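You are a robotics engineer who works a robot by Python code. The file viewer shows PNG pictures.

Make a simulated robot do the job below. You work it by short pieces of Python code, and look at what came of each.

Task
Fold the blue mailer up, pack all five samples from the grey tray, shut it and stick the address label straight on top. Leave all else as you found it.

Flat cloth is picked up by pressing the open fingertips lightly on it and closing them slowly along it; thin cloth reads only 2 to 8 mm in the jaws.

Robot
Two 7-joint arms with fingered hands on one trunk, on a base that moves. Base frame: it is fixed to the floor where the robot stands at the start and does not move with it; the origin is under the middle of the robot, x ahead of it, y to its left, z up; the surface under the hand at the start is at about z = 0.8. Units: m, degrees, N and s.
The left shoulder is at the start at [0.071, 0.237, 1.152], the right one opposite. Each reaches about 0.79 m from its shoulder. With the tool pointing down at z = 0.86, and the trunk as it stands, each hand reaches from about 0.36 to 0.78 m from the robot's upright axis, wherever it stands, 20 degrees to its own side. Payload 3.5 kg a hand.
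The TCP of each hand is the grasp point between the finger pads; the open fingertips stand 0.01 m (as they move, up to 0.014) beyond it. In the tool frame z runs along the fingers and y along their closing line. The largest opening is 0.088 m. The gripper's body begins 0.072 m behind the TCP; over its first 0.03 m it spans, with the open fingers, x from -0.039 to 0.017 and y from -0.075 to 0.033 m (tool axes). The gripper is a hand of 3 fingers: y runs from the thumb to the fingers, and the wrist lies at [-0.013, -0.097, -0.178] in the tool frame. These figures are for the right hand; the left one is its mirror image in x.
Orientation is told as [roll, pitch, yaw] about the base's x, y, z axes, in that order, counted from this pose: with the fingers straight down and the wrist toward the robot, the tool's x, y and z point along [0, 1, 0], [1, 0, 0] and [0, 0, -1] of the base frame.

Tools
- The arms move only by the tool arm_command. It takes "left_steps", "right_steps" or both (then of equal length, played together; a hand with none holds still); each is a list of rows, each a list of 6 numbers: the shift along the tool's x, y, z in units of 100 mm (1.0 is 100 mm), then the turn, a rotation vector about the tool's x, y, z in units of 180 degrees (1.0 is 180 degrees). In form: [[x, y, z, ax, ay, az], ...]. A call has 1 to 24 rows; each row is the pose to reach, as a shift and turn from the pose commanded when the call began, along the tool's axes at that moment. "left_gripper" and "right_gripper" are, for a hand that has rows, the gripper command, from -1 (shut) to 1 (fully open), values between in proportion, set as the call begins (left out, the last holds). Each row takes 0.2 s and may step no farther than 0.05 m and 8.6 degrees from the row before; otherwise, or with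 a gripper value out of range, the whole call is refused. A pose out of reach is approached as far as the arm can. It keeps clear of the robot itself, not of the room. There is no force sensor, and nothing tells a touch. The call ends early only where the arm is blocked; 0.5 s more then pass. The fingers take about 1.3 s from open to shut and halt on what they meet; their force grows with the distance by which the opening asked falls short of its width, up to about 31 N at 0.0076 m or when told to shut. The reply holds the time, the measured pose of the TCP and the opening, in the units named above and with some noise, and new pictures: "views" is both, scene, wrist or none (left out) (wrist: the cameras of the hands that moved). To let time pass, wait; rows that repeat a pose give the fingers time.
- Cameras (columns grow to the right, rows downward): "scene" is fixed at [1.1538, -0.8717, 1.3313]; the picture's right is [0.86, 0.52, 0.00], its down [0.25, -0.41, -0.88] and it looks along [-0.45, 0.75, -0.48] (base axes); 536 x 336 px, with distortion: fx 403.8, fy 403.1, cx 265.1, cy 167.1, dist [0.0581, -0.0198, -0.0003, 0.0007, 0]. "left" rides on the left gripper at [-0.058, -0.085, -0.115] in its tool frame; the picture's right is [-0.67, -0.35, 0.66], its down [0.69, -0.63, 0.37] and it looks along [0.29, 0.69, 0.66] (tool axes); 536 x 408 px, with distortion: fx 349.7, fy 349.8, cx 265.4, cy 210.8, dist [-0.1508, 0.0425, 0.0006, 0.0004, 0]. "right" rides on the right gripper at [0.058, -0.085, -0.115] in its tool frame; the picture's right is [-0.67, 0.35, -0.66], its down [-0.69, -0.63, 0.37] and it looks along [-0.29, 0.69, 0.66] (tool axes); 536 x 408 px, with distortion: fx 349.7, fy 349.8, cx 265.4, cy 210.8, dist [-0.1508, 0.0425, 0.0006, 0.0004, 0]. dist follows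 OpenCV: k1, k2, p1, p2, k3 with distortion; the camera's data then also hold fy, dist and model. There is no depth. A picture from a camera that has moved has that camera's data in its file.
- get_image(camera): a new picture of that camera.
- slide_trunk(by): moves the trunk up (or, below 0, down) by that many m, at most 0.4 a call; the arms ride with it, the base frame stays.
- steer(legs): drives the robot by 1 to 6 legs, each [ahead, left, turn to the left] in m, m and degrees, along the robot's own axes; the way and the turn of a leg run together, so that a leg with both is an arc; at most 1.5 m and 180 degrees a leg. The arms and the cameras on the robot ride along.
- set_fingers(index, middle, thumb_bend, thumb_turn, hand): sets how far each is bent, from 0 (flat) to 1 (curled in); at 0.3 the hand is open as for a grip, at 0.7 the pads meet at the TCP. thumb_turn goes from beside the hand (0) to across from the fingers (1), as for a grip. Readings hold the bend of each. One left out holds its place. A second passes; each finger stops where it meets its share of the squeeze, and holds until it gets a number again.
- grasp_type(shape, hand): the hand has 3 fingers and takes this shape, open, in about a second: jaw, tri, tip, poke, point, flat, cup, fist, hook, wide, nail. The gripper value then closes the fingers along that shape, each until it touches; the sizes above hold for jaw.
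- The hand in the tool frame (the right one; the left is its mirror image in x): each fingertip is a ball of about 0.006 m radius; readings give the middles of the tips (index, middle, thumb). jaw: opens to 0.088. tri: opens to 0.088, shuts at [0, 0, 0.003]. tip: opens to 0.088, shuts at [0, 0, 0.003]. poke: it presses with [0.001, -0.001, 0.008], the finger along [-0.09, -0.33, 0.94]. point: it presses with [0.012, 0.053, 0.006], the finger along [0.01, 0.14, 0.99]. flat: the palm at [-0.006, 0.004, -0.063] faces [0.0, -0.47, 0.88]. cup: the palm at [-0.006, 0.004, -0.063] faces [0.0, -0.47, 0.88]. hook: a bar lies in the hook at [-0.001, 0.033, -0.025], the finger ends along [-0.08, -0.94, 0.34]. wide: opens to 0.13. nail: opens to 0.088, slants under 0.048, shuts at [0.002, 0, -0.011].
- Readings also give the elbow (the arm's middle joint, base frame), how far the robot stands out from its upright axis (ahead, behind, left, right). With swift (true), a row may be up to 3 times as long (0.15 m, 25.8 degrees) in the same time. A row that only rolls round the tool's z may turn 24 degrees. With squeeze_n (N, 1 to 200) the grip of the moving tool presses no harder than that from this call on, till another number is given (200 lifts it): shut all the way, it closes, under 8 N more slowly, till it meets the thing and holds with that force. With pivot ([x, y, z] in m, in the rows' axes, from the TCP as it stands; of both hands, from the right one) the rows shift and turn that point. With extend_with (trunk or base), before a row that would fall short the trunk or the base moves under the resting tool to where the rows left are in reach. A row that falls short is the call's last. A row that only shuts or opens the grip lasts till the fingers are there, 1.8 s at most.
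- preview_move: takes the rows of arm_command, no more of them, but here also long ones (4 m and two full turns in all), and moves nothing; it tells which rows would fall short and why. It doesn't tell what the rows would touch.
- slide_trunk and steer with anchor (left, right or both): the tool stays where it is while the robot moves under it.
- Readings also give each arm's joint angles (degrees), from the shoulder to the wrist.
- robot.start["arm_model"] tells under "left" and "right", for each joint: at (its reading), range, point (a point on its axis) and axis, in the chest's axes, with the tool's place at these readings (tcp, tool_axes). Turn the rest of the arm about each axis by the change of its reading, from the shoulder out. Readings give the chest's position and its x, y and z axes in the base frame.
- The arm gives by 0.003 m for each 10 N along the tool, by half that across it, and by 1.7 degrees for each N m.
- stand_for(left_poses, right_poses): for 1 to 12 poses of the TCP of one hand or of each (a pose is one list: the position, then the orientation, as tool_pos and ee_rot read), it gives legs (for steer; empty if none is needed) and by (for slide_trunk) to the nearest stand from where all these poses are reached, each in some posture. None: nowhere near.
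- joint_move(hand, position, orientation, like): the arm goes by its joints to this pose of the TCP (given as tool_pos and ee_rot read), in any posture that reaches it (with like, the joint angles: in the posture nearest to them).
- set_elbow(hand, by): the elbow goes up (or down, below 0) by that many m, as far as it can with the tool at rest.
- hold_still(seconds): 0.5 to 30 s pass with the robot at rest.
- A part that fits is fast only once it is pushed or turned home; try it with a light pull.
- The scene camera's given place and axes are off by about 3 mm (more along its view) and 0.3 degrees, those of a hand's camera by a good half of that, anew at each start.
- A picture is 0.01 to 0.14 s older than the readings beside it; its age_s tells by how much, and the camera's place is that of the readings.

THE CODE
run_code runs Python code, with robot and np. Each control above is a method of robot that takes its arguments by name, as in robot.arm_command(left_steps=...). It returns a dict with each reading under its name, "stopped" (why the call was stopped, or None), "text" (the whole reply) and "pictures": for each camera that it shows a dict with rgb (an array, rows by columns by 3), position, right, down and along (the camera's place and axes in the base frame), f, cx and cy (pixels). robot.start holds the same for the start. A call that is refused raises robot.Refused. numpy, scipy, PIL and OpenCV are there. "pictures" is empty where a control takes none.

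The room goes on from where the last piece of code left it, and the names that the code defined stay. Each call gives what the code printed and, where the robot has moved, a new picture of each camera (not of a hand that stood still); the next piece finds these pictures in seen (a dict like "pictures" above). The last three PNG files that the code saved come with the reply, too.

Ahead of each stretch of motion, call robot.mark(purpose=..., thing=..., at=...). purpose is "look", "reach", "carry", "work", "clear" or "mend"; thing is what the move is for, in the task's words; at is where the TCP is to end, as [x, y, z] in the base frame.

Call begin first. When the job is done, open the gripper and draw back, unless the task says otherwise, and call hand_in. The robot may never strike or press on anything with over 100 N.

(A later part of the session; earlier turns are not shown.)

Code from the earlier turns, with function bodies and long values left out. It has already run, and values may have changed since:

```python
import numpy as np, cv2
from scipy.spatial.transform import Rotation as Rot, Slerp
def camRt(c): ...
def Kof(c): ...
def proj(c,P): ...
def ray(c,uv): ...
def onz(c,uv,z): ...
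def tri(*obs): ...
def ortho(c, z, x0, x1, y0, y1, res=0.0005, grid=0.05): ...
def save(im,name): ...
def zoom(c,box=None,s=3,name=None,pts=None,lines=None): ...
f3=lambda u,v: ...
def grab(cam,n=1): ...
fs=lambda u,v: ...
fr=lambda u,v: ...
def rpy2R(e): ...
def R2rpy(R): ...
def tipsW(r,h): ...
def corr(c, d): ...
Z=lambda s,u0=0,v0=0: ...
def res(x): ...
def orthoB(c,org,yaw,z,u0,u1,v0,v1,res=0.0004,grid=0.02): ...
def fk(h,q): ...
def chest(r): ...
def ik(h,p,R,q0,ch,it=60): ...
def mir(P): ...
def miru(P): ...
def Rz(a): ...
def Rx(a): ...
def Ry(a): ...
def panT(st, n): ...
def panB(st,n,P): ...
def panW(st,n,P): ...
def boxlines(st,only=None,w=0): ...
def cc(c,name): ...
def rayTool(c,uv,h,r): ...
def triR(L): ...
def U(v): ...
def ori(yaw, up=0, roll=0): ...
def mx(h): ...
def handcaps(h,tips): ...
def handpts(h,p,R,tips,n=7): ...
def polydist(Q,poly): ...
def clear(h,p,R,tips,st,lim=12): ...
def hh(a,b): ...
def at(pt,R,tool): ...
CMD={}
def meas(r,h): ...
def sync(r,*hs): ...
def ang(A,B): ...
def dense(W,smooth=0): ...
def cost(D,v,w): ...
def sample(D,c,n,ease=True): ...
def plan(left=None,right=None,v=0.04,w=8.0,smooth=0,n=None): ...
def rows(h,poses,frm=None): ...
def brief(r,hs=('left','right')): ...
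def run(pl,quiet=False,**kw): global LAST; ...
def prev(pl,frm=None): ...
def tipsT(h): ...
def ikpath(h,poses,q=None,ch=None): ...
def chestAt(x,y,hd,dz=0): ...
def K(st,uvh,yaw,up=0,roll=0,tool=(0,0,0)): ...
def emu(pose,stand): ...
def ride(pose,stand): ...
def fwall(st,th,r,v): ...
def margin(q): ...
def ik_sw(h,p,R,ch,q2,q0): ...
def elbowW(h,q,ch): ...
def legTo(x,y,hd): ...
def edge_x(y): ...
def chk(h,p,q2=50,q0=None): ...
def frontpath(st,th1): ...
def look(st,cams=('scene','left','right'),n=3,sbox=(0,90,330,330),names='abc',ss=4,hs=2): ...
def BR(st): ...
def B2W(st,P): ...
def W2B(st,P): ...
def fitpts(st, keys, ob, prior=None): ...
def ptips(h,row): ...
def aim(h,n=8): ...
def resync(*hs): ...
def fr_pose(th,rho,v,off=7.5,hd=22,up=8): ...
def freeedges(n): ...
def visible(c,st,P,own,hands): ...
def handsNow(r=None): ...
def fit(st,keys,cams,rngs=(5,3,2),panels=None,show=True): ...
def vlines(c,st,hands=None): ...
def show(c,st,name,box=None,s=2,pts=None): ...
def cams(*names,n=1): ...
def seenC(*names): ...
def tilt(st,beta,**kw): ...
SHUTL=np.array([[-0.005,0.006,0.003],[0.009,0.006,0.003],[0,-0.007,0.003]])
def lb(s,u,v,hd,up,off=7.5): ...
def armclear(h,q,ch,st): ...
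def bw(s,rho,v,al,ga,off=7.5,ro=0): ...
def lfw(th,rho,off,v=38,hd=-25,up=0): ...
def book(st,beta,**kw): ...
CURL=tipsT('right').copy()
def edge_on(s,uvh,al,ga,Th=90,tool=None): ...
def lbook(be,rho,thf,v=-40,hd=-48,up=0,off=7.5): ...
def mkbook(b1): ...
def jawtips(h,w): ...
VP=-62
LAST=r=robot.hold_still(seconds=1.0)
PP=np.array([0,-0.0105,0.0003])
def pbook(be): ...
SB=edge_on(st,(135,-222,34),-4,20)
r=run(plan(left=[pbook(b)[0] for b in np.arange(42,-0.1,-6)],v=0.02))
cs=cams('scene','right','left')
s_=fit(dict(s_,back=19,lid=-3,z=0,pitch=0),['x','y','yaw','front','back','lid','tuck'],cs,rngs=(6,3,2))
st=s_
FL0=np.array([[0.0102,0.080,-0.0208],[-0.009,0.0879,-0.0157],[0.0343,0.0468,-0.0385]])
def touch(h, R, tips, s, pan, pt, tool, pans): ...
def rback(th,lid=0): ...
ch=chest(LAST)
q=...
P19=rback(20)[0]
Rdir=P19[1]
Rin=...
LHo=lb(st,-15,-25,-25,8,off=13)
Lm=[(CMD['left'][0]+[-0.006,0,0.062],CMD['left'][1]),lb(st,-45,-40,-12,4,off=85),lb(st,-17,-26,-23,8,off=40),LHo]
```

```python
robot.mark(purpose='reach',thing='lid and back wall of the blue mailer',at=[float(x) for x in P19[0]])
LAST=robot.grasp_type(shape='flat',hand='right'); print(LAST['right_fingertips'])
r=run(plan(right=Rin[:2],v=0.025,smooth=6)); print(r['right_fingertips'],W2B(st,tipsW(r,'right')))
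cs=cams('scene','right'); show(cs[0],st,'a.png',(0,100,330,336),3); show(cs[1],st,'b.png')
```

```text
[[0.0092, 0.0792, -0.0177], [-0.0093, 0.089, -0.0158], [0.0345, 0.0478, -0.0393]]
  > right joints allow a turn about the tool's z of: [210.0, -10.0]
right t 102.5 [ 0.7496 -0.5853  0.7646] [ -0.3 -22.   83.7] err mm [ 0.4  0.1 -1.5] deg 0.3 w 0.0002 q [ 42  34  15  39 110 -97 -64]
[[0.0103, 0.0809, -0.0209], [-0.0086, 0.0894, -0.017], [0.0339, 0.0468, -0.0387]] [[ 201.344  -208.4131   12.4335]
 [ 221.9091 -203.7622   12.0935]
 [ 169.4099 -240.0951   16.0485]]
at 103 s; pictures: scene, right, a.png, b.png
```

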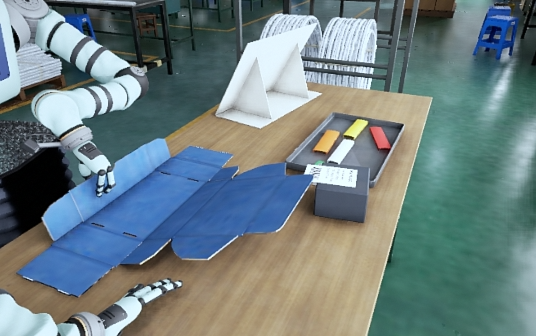

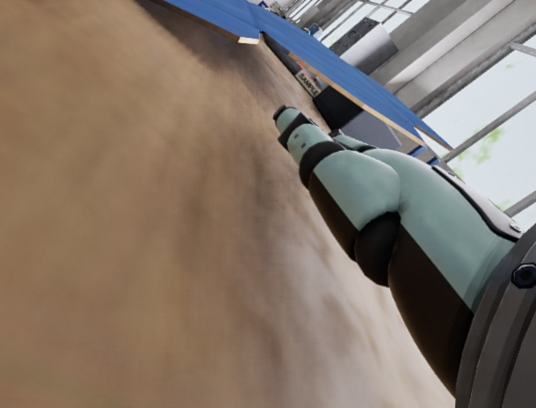

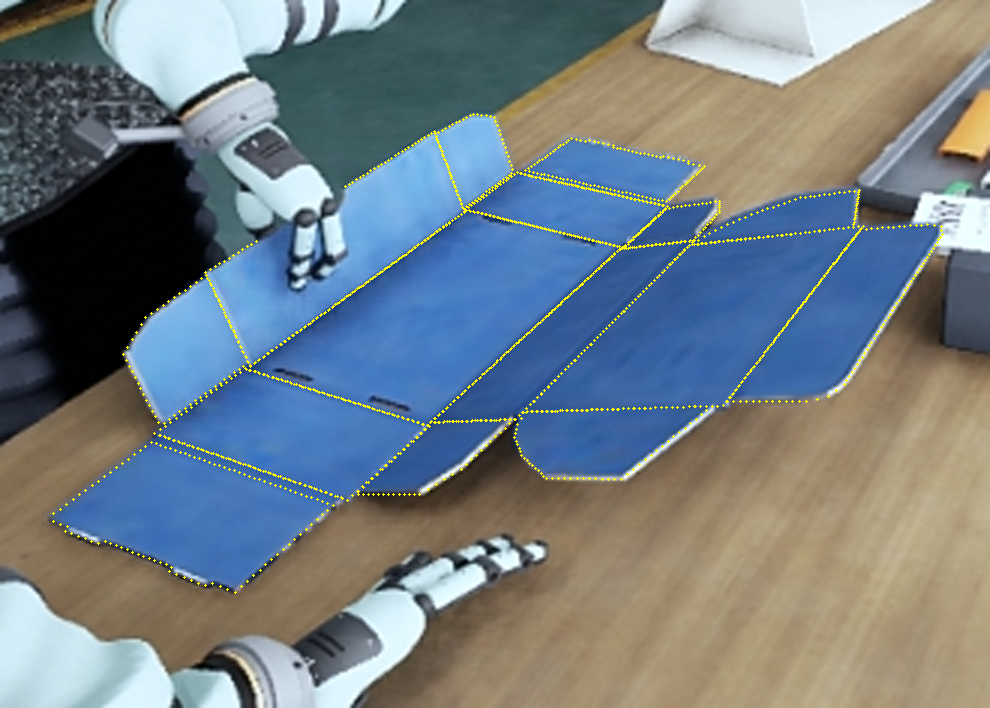

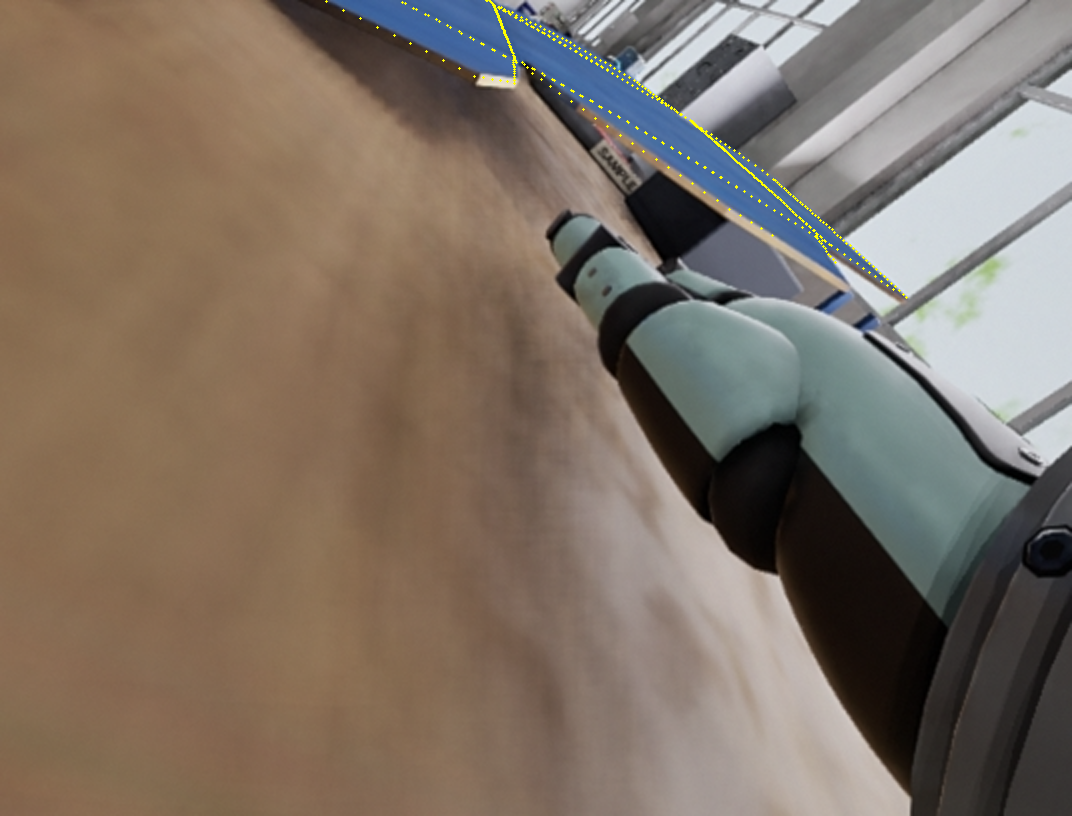

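```python
robot.mark(purpose='work',thing='raise the back wall of the blue mailer',at=[float(x) for x in rback(42)[0][0]])
r=run(plan(right=[Rin[2],P19]+[rback(t)[0] for t in(26,32,37,42)],v=0.018,smooth=4))
cs=cams('scene','left'); s_=fit(dict(st,back=42),['x','y','z','yaw','pitch','front','back','lid'],cs,rngs=(8,4,2))
robot.mark(purpose='reach',thing='base of the blue mailer',at=[float(x) for x in LHo[0]])
r=run(plan(left=[(CMD['left'][0]+[0,0,0.001],CMD['left'][1])],n=1),left_gripper=-0.45,quiet=True); print(r['left_fingertips'])
r=run(plan(left=Lm[:2],v=0.03,smooth=6)); print(r['left_fingertips'])
cs=cams('scene','left'); s_=fit(dict(s_,front=50),['x','y','z','yaw','pitch','front','back','lid'],cs,rngs=(8,4,2)); show(cs[0],s_,'a.png',(0,40,330,336),3); show(cs[1],s_,'b.png')
```

```text
> right joints allow a turn about the tool's z of: [210.0, -20.0]
right t 104.7 [ 0.7385 -0.483   0.8127] [ -0.4 -25.3  92.1] err mm [ 1.2 -0.2 -0.1] deg 0.4 w 0.0002 q [ 46  28  11  47 111 -99 -56]
{'x': (0.5184, 0.4), 'y': (-0.335, 1.1), 'z': (0.0007, 0.4), 'yaw': (7.6, 0.1), 'pitch': (-0.8, 0.2), 'front': (78.3, 0.5), 'back': (39.1, 0.9), 'lid': (2.3, 0.9)} n 247 med 0.24
[[-0.004, -0.0072, -0.0004], [0.008, -0.0056, -0.0015], [-0.0011, -0.0201, 0.0015]]
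  > left joints allow a turn about the tool's z of: [300.0, -40.0]
left t 107.0 [ 0.4793 -0.3815  0.8894] [ 0.  -3.9 -4.9] err mm [ 0.   0.6 -0.3] deg 0.1 w 0.0294 q [  67   22  -67  116   60 -106  101]
[[-0.0047, 0.0177, 0.0031], [0.0094, 0.0169, 0.0031], [-0.0003, -0.0257, 0.0035]]
{'x': (0.5244, 1.3), 'y': (-0.327, 1.8), 'z': (0.001, 0.9), 'yaw': (4.4, 0.3), 'pitch': (5.6, 0.8), 'front': (58.9, 2.0), 'back': (43.5, 2.2), 'lid': (4.8, 1.9)} n 86 med 0.46
at 107 s; pictures: scene, right, left, a.png, b.png
```

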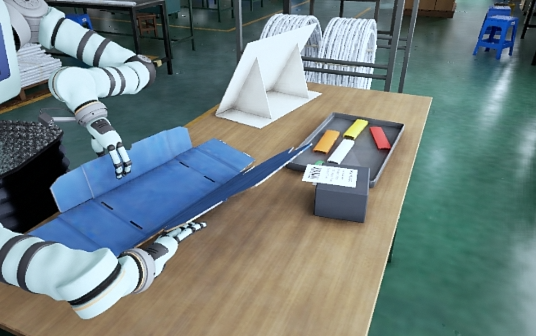

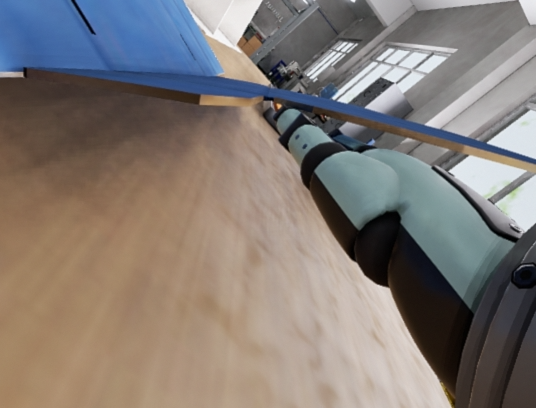

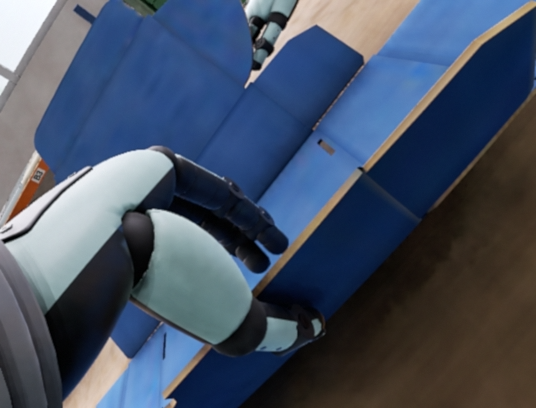

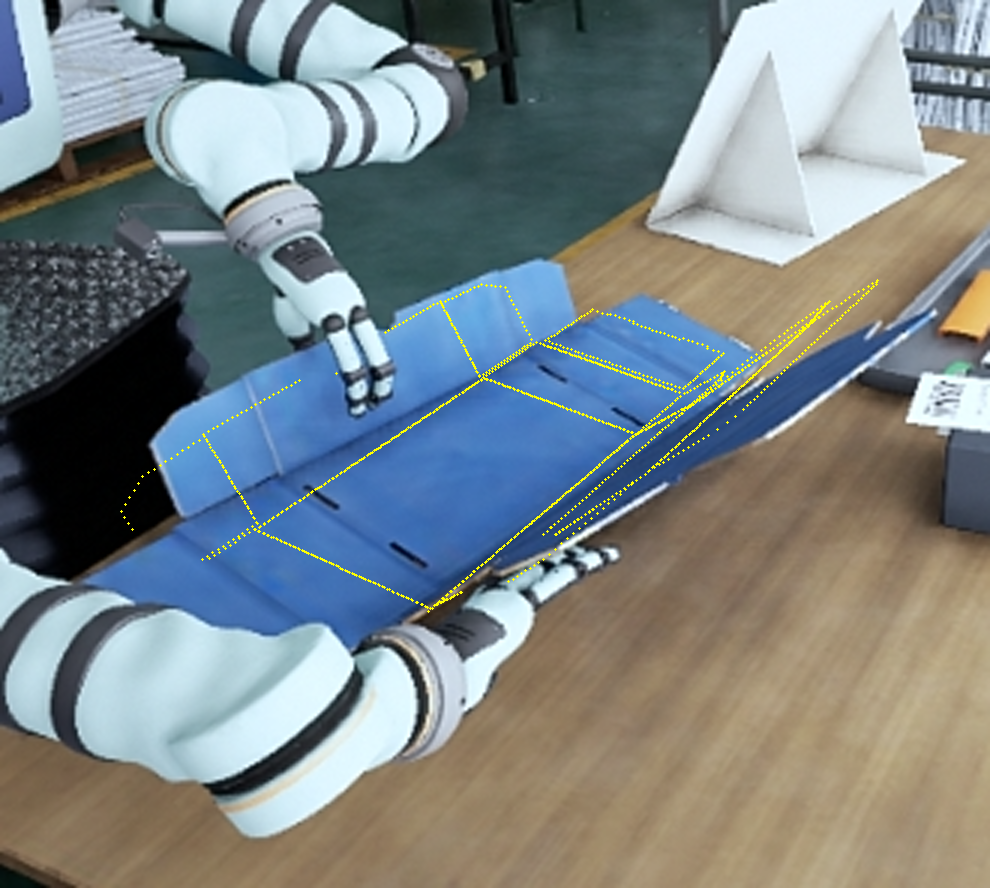

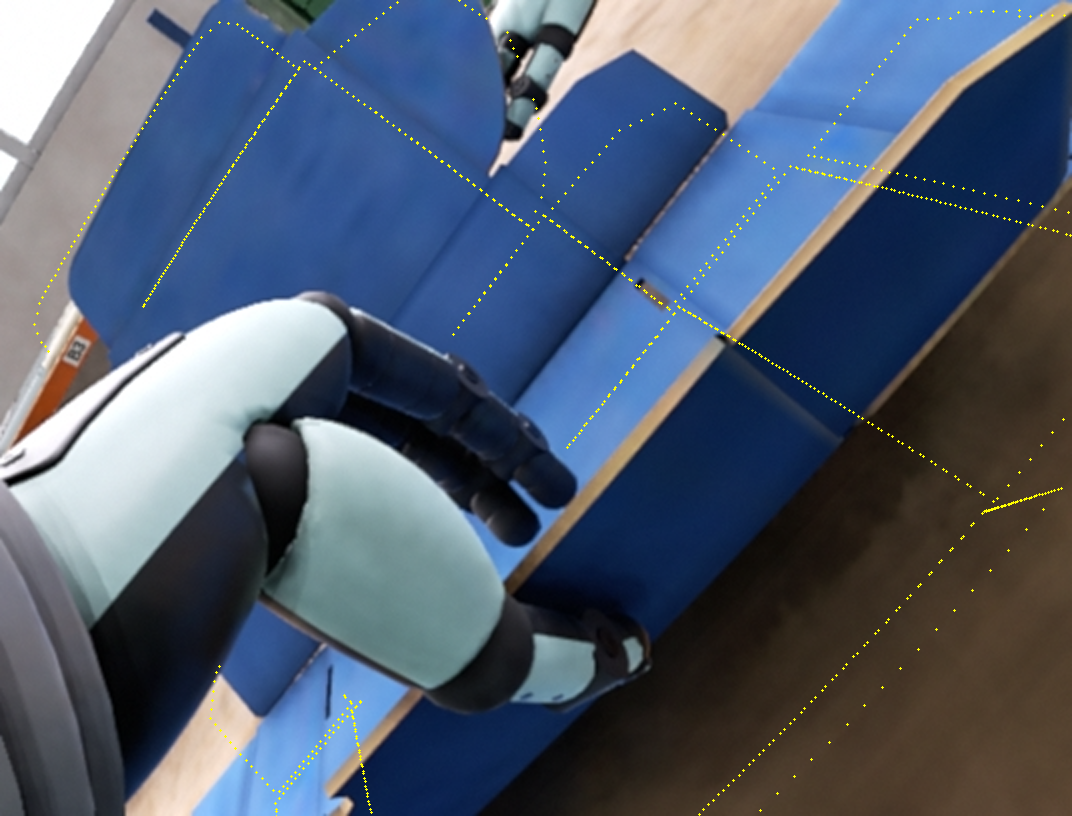

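```python
z3=Z(3,0,40); c=cs[0]; l=cs[1]; z2=Z(2)
ob=[(c,'base',(-41,-119,1.5),z3(320,496)),(c,'base',(41,-119,1.5),z3(408,553)),(c,'base',(41,119,1.5),z3(628,416)),(c,'base',(-41,119,1.5),z3(552,373)),(c,'inL',(-74,284,1.5),z3(641,294)),
(c,'front',(-156,-122,0),z3(250,377)),(c,'front',(-82,-122,1.5),z3(280,474)),(c,'eFR',(-138,-197,0),z3(150,446)),(c,'eFL',(-138,197,0),z3(560,264)),(c,'dustR',(280,-182,0),z3(667,482)),
(l,'eBR',(138,-197,1.5),z2(633,50)),(l,'back',(155,-114,1.5),z2(492,176)),(l,'front',(-156,-122,0),z2(722,338)),(l,'front',(-80,-122,-1.5),z2(843,440)),(l,'eFR',(-151,-173,0),z2(950,82)),(l,'lid',(311,-114,1.5),z2(272,30)),(l,'eBL',(82,195,1.5),z2(261,716))]
s_=fitpts(dict(s_,pitch=10,front=60),['x','y','z','yaw','pitch','roll','front','back','lid'],ob)
s_=fit(s_,['x','y','z','yaw','pitch','roll','front','back','lid'],cs,rngs=(4,2)); show(cs[0],s_,'a.png',(0,40,330,336),3); show(cs[1],s_,'b.png')
print([B2W(s_,(u,v,-1.5)).round(3) for u in(-79,79) for v in(-125,125)])
print(clear('left',*meas(LAST,'left'),tipsT('left'),s_),clear('right',*meas(LAST,'right'),tipsT('right'),s_))
Rp,tp=panT(s_,'front'); print((W2B(s_,tipsW(LAST,'left'))-tp)@Rp); print(panW(s_,'dustL',(280,182,0)),panW(s_,'tuck',(381,100,0)))
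```

```text
{'x': 0.5541, 'y': -0.322, 'z': 0.0265, 'yaw': -0.6, 'pitch': 10.2, 'roll': -3.7, 'front': 64.1, 'back': 40.5, 'lid': 13.9} rms px 7.14
{'x': (0.5517, 0.4), 'y': (-0.3201, 0.5), 'z': (0.0294, 0.4), 'yaw': (-0.9, 0.1), 'pitch': (11.5, 0.2), 'roll': (-2.9, 0.1), 'front': (61.5, 0.6), 'back': (39.4, 1.2), 'lid': (15.0, 1.6)} n 265 med 0.48
[array([ 0.473, -0.444,  0.852]), array([ 0.475, -0.194,  0.839]), array([ 0.628, -0.446,  0.82 ]), array([ 0.63 , -0.197,  0.808])]
{'front': (-10.0, 't1')} {'lid': (-3.4, 'i2'), 'dustR': (-7.5, 'i1'), 'eBR': (7.6, 't2')}
[[-107.8691  -70.5959   32.6526]
 [-108.3863  -56.4913   33.1474]
 [-117.5329  -62.624    -9.1343]]
[ 0.789  -0.1347  0.9271] [ 0.8643 -0.2137  0.9978]
at 107 s; pictures: a.png, b.png
```

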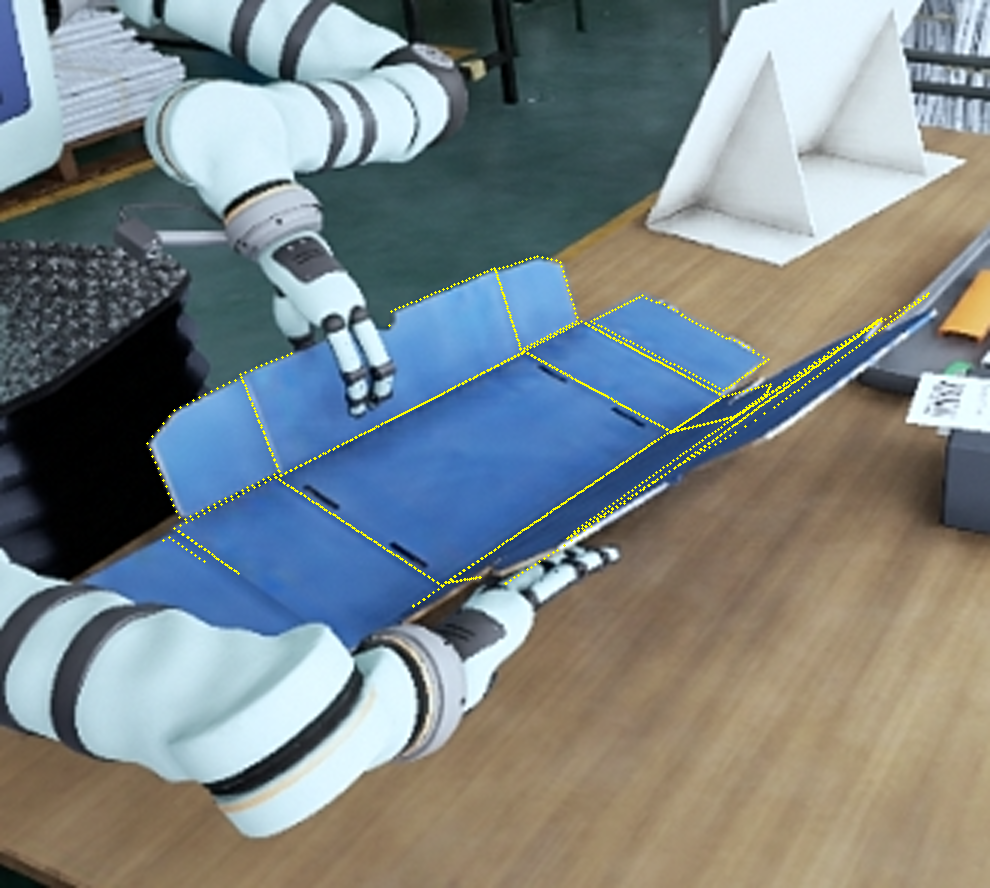

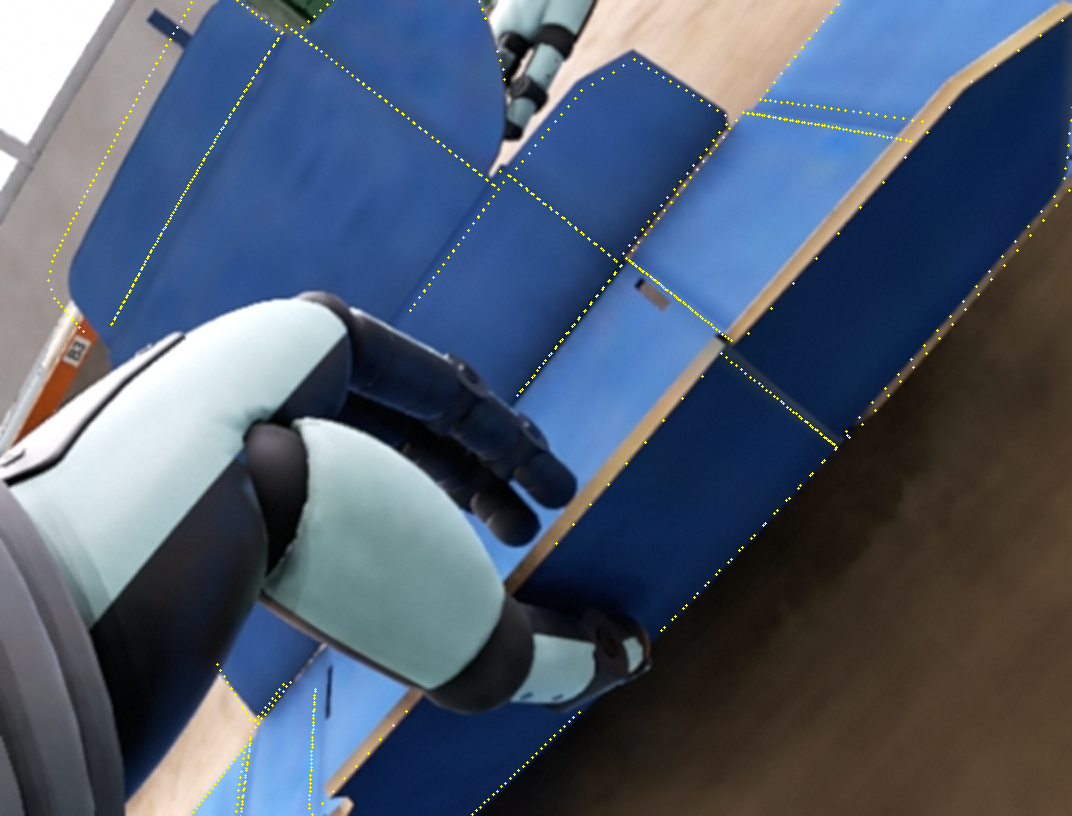

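```python
S,Rr,Ll=cams('scene','right','left')
show(S,s_,'a.png',(60,40,460,300),3)
show(Rr,s_,'b.png',None,2)
show(Ll,s_,'c.png',None,2)
print(s_); print(st)
print(CMD['left'][0],R2rpy(CMD['left'][1]),CMD['right'][0],R2rpy(CMD['right'][1]))
print(LAST['text'])
import dis
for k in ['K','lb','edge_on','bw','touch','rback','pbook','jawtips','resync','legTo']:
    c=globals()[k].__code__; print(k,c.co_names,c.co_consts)
```

```text
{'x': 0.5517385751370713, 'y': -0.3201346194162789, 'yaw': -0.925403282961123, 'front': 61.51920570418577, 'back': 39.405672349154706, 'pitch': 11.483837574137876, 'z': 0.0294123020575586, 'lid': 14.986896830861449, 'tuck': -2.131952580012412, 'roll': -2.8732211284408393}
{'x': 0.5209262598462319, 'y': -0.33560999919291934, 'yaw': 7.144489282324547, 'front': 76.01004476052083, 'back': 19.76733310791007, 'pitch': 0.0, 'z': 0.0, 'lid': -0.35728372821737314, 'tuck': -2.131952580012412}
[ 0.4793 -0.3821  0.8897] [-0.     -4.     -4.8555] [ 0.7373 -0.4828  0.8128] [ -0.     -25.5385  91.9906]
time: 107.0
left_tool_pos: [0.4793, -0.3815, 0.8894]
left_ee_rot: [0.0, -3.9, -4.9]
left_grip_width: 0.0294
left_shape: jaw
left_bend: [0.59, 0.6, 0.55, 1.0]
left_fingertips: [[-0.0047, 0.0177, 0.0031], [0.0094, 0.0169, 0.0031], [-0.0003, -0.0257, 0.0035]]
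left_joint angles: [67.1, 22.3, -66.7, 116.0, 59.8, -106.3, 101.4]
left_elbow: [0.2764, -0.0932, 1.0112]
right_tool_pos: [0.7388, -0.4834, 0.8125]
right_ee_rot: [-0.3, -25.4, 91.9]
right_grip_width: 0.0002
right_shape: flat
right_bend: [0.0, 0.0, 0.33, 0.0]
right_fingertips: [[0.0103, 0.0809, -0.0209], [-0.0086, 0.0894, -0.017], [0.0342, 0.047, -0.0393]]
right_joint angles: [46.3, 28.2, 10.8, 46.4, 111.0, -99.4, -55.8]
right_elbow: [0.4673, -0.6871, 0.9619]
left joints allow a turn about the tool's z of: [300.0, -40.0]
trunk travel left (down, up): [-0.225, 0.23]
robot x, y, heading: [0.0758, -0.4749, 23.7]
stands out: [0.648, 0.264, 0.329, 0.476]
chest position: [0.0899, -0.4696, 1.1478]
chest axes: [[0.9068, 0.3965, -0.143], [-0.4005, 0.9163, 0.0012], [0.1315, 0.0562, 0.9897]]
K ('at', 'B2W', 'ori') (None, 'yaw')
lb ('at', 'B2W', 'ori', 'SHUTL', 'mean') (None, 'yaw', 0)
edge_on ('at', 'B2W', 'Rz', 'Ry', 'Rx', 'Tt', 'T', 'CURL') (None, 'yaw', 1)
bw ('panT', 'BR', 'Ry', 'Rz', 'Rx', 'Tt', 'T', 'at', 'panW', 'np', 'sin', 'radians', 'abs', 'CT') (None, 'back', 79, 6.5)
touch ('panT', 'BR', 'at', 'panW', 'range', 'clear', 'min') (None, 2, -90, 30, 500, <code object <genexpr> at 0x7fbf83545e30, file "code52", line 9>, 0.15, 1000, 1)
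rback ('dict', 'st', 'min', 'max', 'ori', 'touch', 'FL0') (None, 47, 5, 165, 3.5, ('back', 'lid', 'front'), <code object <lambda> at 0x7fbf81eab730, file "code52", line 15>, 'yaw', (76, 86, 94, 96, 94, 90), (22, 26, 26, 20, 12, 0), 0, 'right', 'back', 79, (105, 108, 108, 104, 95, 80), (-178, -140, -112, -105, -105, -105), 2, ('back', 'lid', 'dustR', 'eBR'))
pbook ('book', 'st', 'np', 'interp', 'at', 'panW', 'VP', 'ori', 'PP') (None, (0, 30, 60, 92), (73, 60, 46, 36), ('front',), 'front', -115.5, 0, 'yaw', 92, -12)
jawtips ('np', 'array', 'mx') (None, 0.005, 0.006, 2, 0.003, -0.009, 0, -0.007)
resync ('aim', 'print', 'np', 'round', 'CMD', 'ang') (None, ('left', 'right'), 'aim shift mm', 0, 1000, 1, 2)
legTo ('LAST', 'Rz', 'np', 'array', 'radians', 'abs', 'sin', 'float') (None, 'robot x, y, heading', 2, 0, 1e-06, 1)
at 107 s; pictures: a.png, b.png, c.png
```

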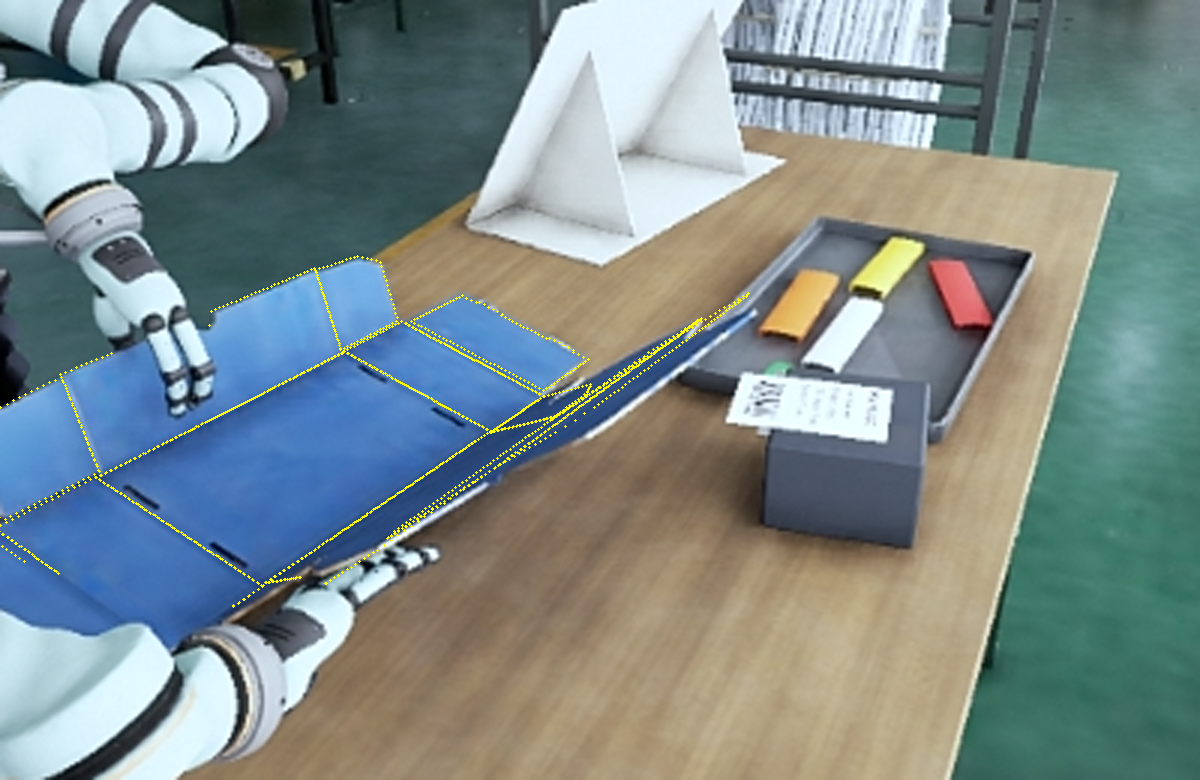

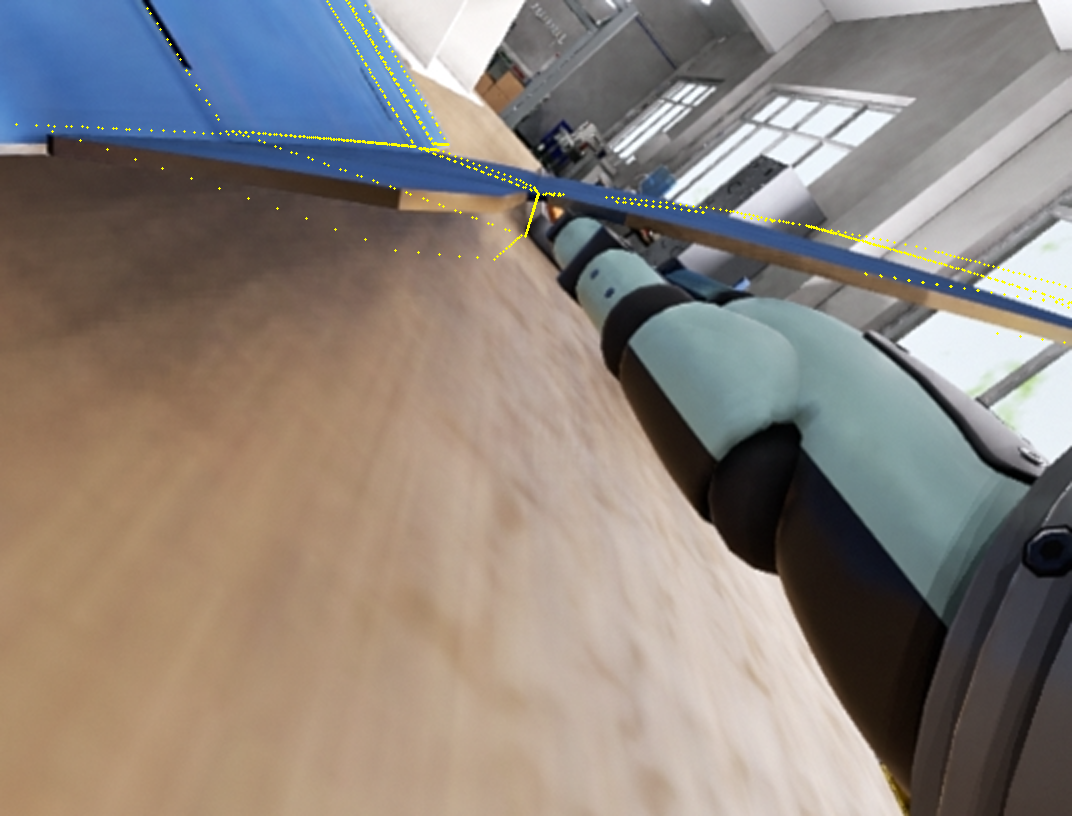

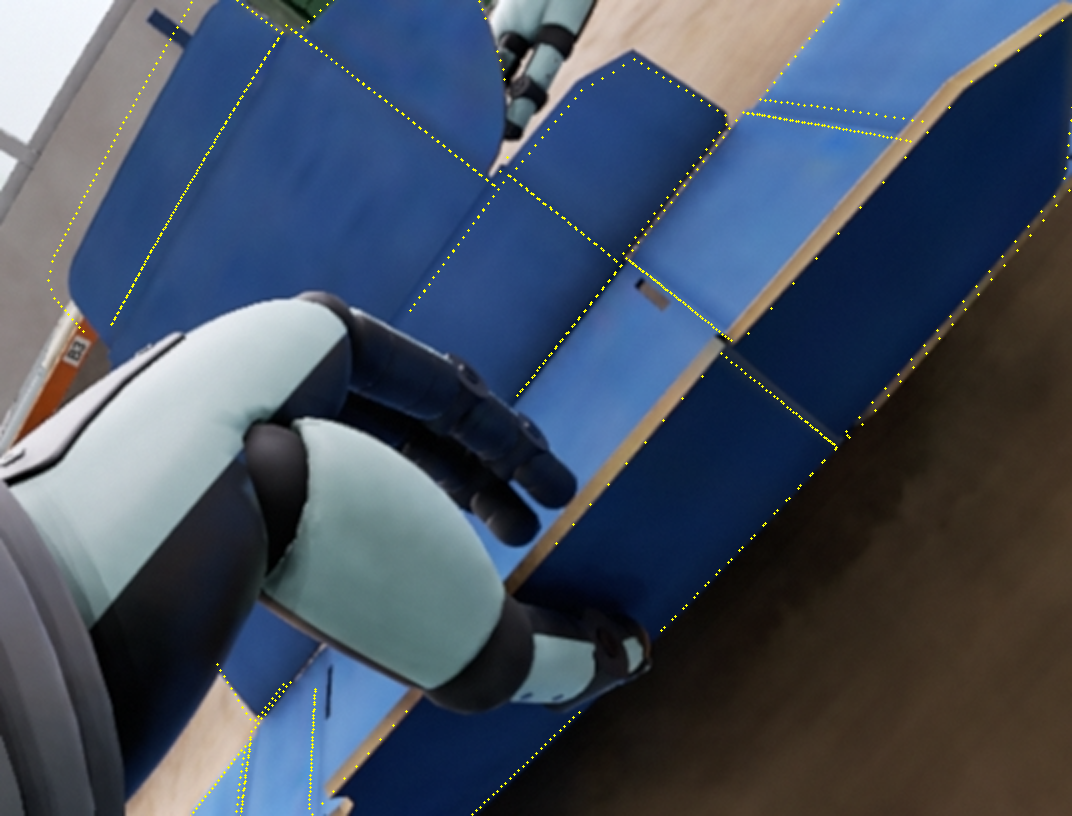

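```python
s_=fit(dict(s_,back=42,lid=5),['x','y','z','yaw','pitch','roll','front','back','lid','tuck'],[S,Rr,Ll])
p,R=meas(LAST,'left')
Rp,t=panT(s_,'front')
print('TCP in front panel',(W2B(s_,p)-t)@Rp)
for q in tipsW(LAST,'left'): print((W2B(s_,q)-t)@Rp)
print(clear('left',p,R,tipsT('left'),s_))
print(clear('right',*meas(LAST,'right'),tipsT('right'),s_,30))
print('PP',PP,'VP',VP,'SHUTL',SHUTL,'CURL',CURL,'FL0',FL0)
s2=dict(st,x=.53,y=-.335,yaw=5,back=165,front=45)
zoom(S,(0,0,300,336),3,'a.png',lines=boxlines(s2,['lid','tuck']))
show(S,s_,'b.png',(0,40,400,300),3)
show(Ll,s_,'c.png',None,2)
```

```text
{'x': (0.5528, 0.3), 'y': (-0.3208, 0.4), 'z': (0.0288, 0.3), 'yaw': (-1.2, 0.1), 'pitch': (12.2, 0.2), 'roll': (-2.8, 0.1), 'front': (60.4, 0.6), 'back': (49.1, 0.6), 'lid': (-4.7, 0.7), 'tuck': (7.0, 1.5)} n 342 med 0.51
TCP in front panel [-115.07    -64.2498   15.9287]
[-107.7702  -70.1704   31.949 ]
[-108.2799  -56.0634   32.3743]
[-117.7345  -62.4127   -9.8076]
{'front': (-9.9, 't1')}
{'back': (14.3, 't2'), 'lid': (-1.1, 'i2'), 'dustR': (-7.2, 'i1'), 'eBR': (8.7, 't2')}
PP [ 0.     -0.0105  0.0003] VP -62 SHUTL [[-0.005  0.006  0.003]
 [ 0.009  0.006  0.003]
 [ 0.    -0.007  0.003]] CURL [[ 0.0051  0.0502  0.0012]
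 [-0.0082  0.0513  0.0044]
 [ 0.0343  0.0468 -0.0385]] FL0 [[ 0.0102  0.08   -0.0208]
 [-0.009   0.0879 -0.0157]
 [ 0.0343  0.0468 -0.0385]]
at 107 s; pictures: a.png, b.png, c.png
```

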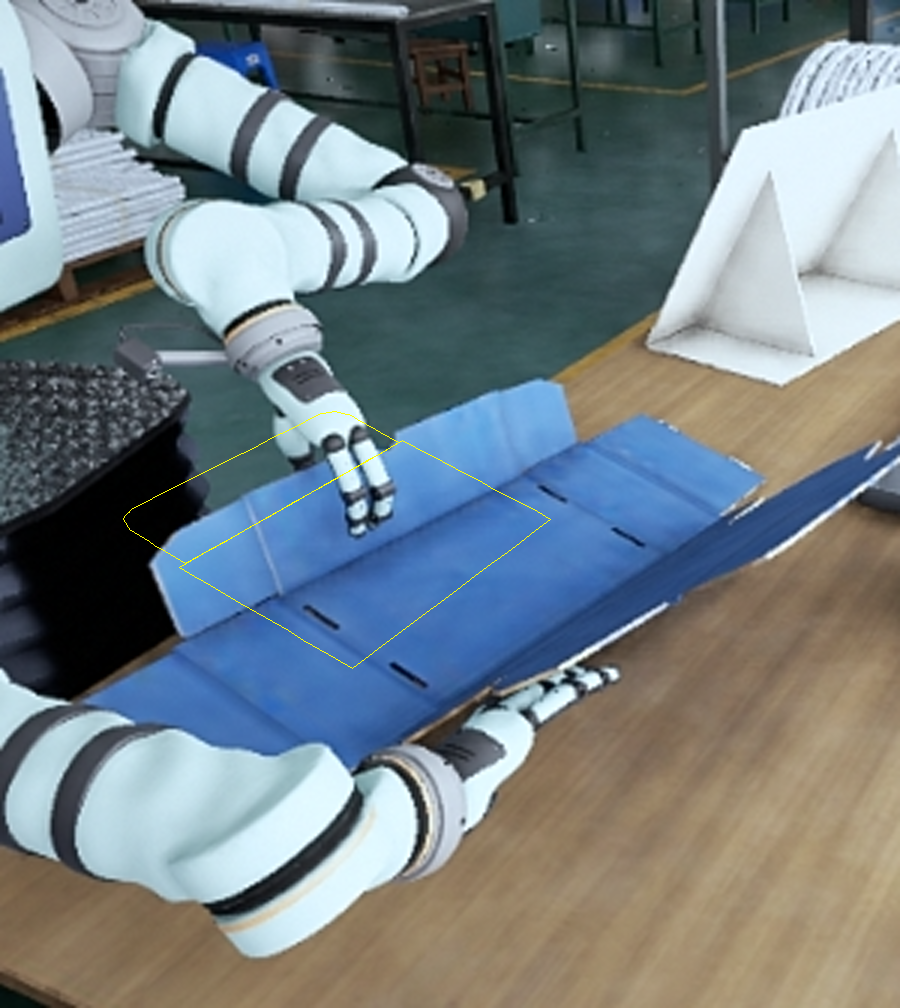

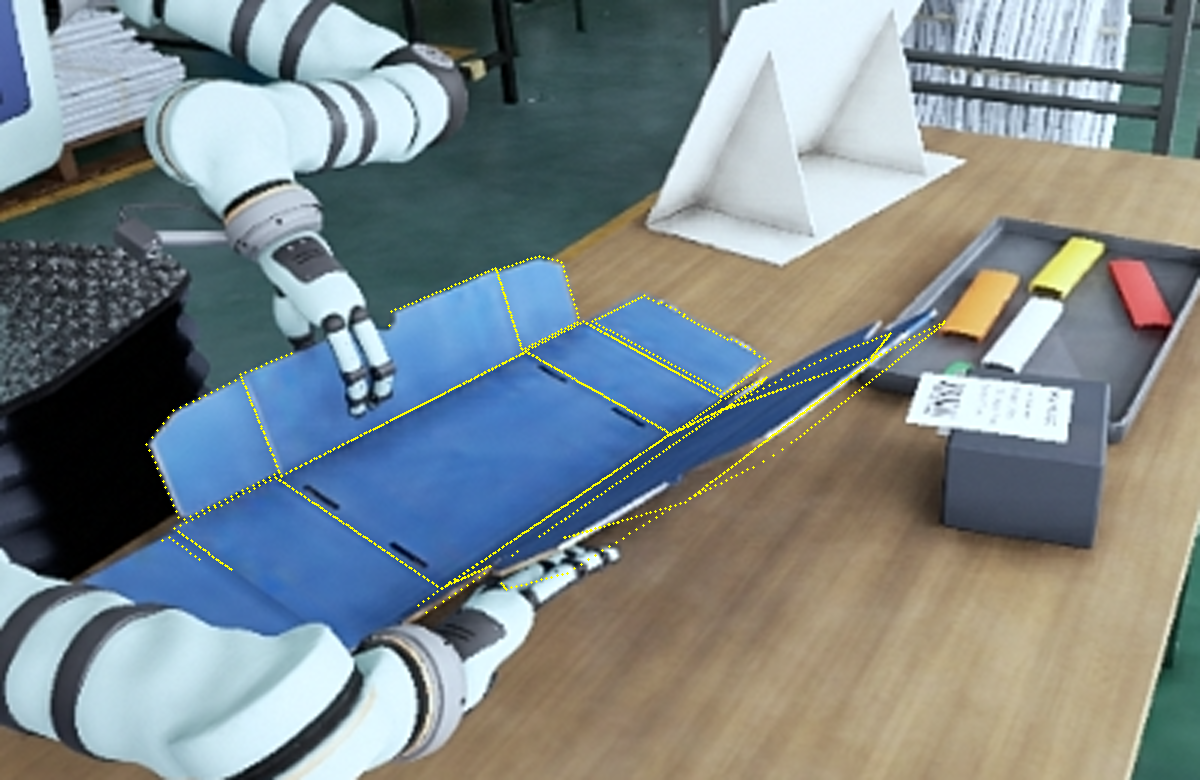

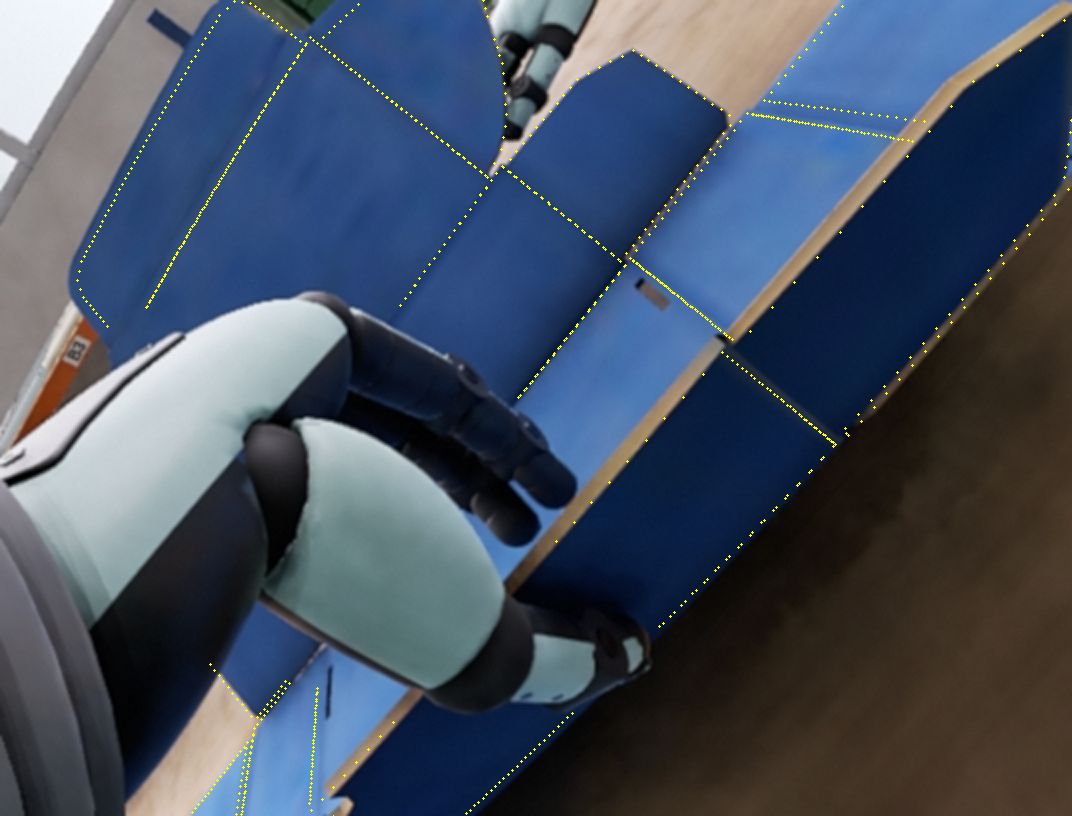

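```python
for z in (0.86,0.9,0.94):
    P=onz(S,[(63,137),(0,177),(57,121)],z); x,y,hd=LAST['robot x, y, heading']
    print(z,((P-[x,y,0])@Rz(hd))[:,:2].round(3).tolist())
s2=dict(st,x=.533,y=-.335,yaw=4,back=30,front=80,lid=0)
tg=at(panW(s2,'front',(-116.5,-63,0)),ori(2,-4),(0,0,0.003))
p0,R0_=CMD['left']
a=(p0+np.array([-0.014,0,-0.004]),R0_)
print(tg[0])
pl=plan(left=[a],n=4); 
CM=CMD['left']; CMD['left']=a; pl2=plan(left=[tg],v=0.012); CMD['left']=CM
pl={'left':pl['left']+pl2['left']}
print(len(pl['left']),prev(pl))
robot.mark(purpose='mend',thing='blue mailer: lay the blank back flat',at=list(map(float,tg[0])))
r=run(pl,left_gripper=-1,squeeze_n=15)
```

```text
0.86 [[0.157, 0.137], [0.138, -0.081], [0.078, 0.24]]
0.9 [[0.214, 0.057], [0.197, -0.142], [0.142, 0.151]]
0.94 [[0.271, -0.022], [0.255, -0.203], [0.206, 0.063]]
[ 0.4523 -0.4038  0.8417]
10 every row is in reach
left fingertips at the last pose, as now bent (base frame): [[0.47, -0.408, 0.838], [0.469, -0.394, 0.838], [0.427, -0.404, 0.841]]
  > left joints allow a turn about the tool's z of: [310.0, -30.0]
left t 109.5 [ 0.4527 -0.4029  0.841 ] [0.  3.8 1.9] err mm [ 0.4  0.9 -0.7] deg 0.2 w 0.0028 q [  64   16  -71  111   64 -114  112]
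at 110 s; pictures: scene, left
```

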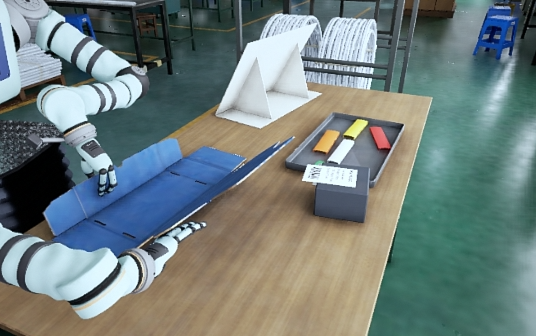

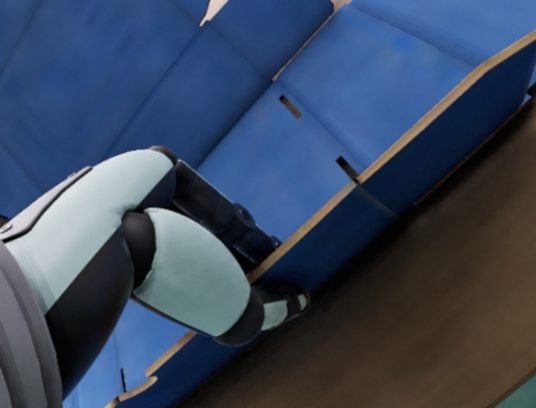

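```python
S,Rr,Ll=cams('scene','right','left')
s_=fit(dict(s2,back=38,front=80),['x','y','z','yaw','pitch','roll','front','back'],[S,Rr,Ll],rngs=(9,6,4,2))
s_=fit(s_,['x','y','z','yaw','pitch','roll','front','back','lid'],[S,Rr,Ll])
show(S,s_,'a.png',(0,60,400,300),3)
show(Rr,s_,'b.png',None,2)
show(Ll,s_,'c.png',None,2)
```

```text
{'x': (0.5339, 0.3), 'y': (-0.3324, 1.0), 'z': (0.0022, 0.3), 'yaw': (1.2, 0.1), 'pitch': (0.9, 0.2), 'roll': (0.2, 0.1), 'front': (73.4, 0.4), 'back': (42.3, 0.3)} n 358 med 0.49
{'x': (0.5339, 0.4), 'y': (-0.3325, 1.0), 'z': (0.0023, 0.3), 'yaw': (1.2, 0.1), 'pitch': (0.9, 0.2), 'roll': (0.2, 0.1), 'front': (73.4, 0.5), 'back': (42.2, 0.6), 'lid': (0.0, 0.5)} n 359 med 0.49
at 110 s; pictures: a.png, b.png, c.png
```

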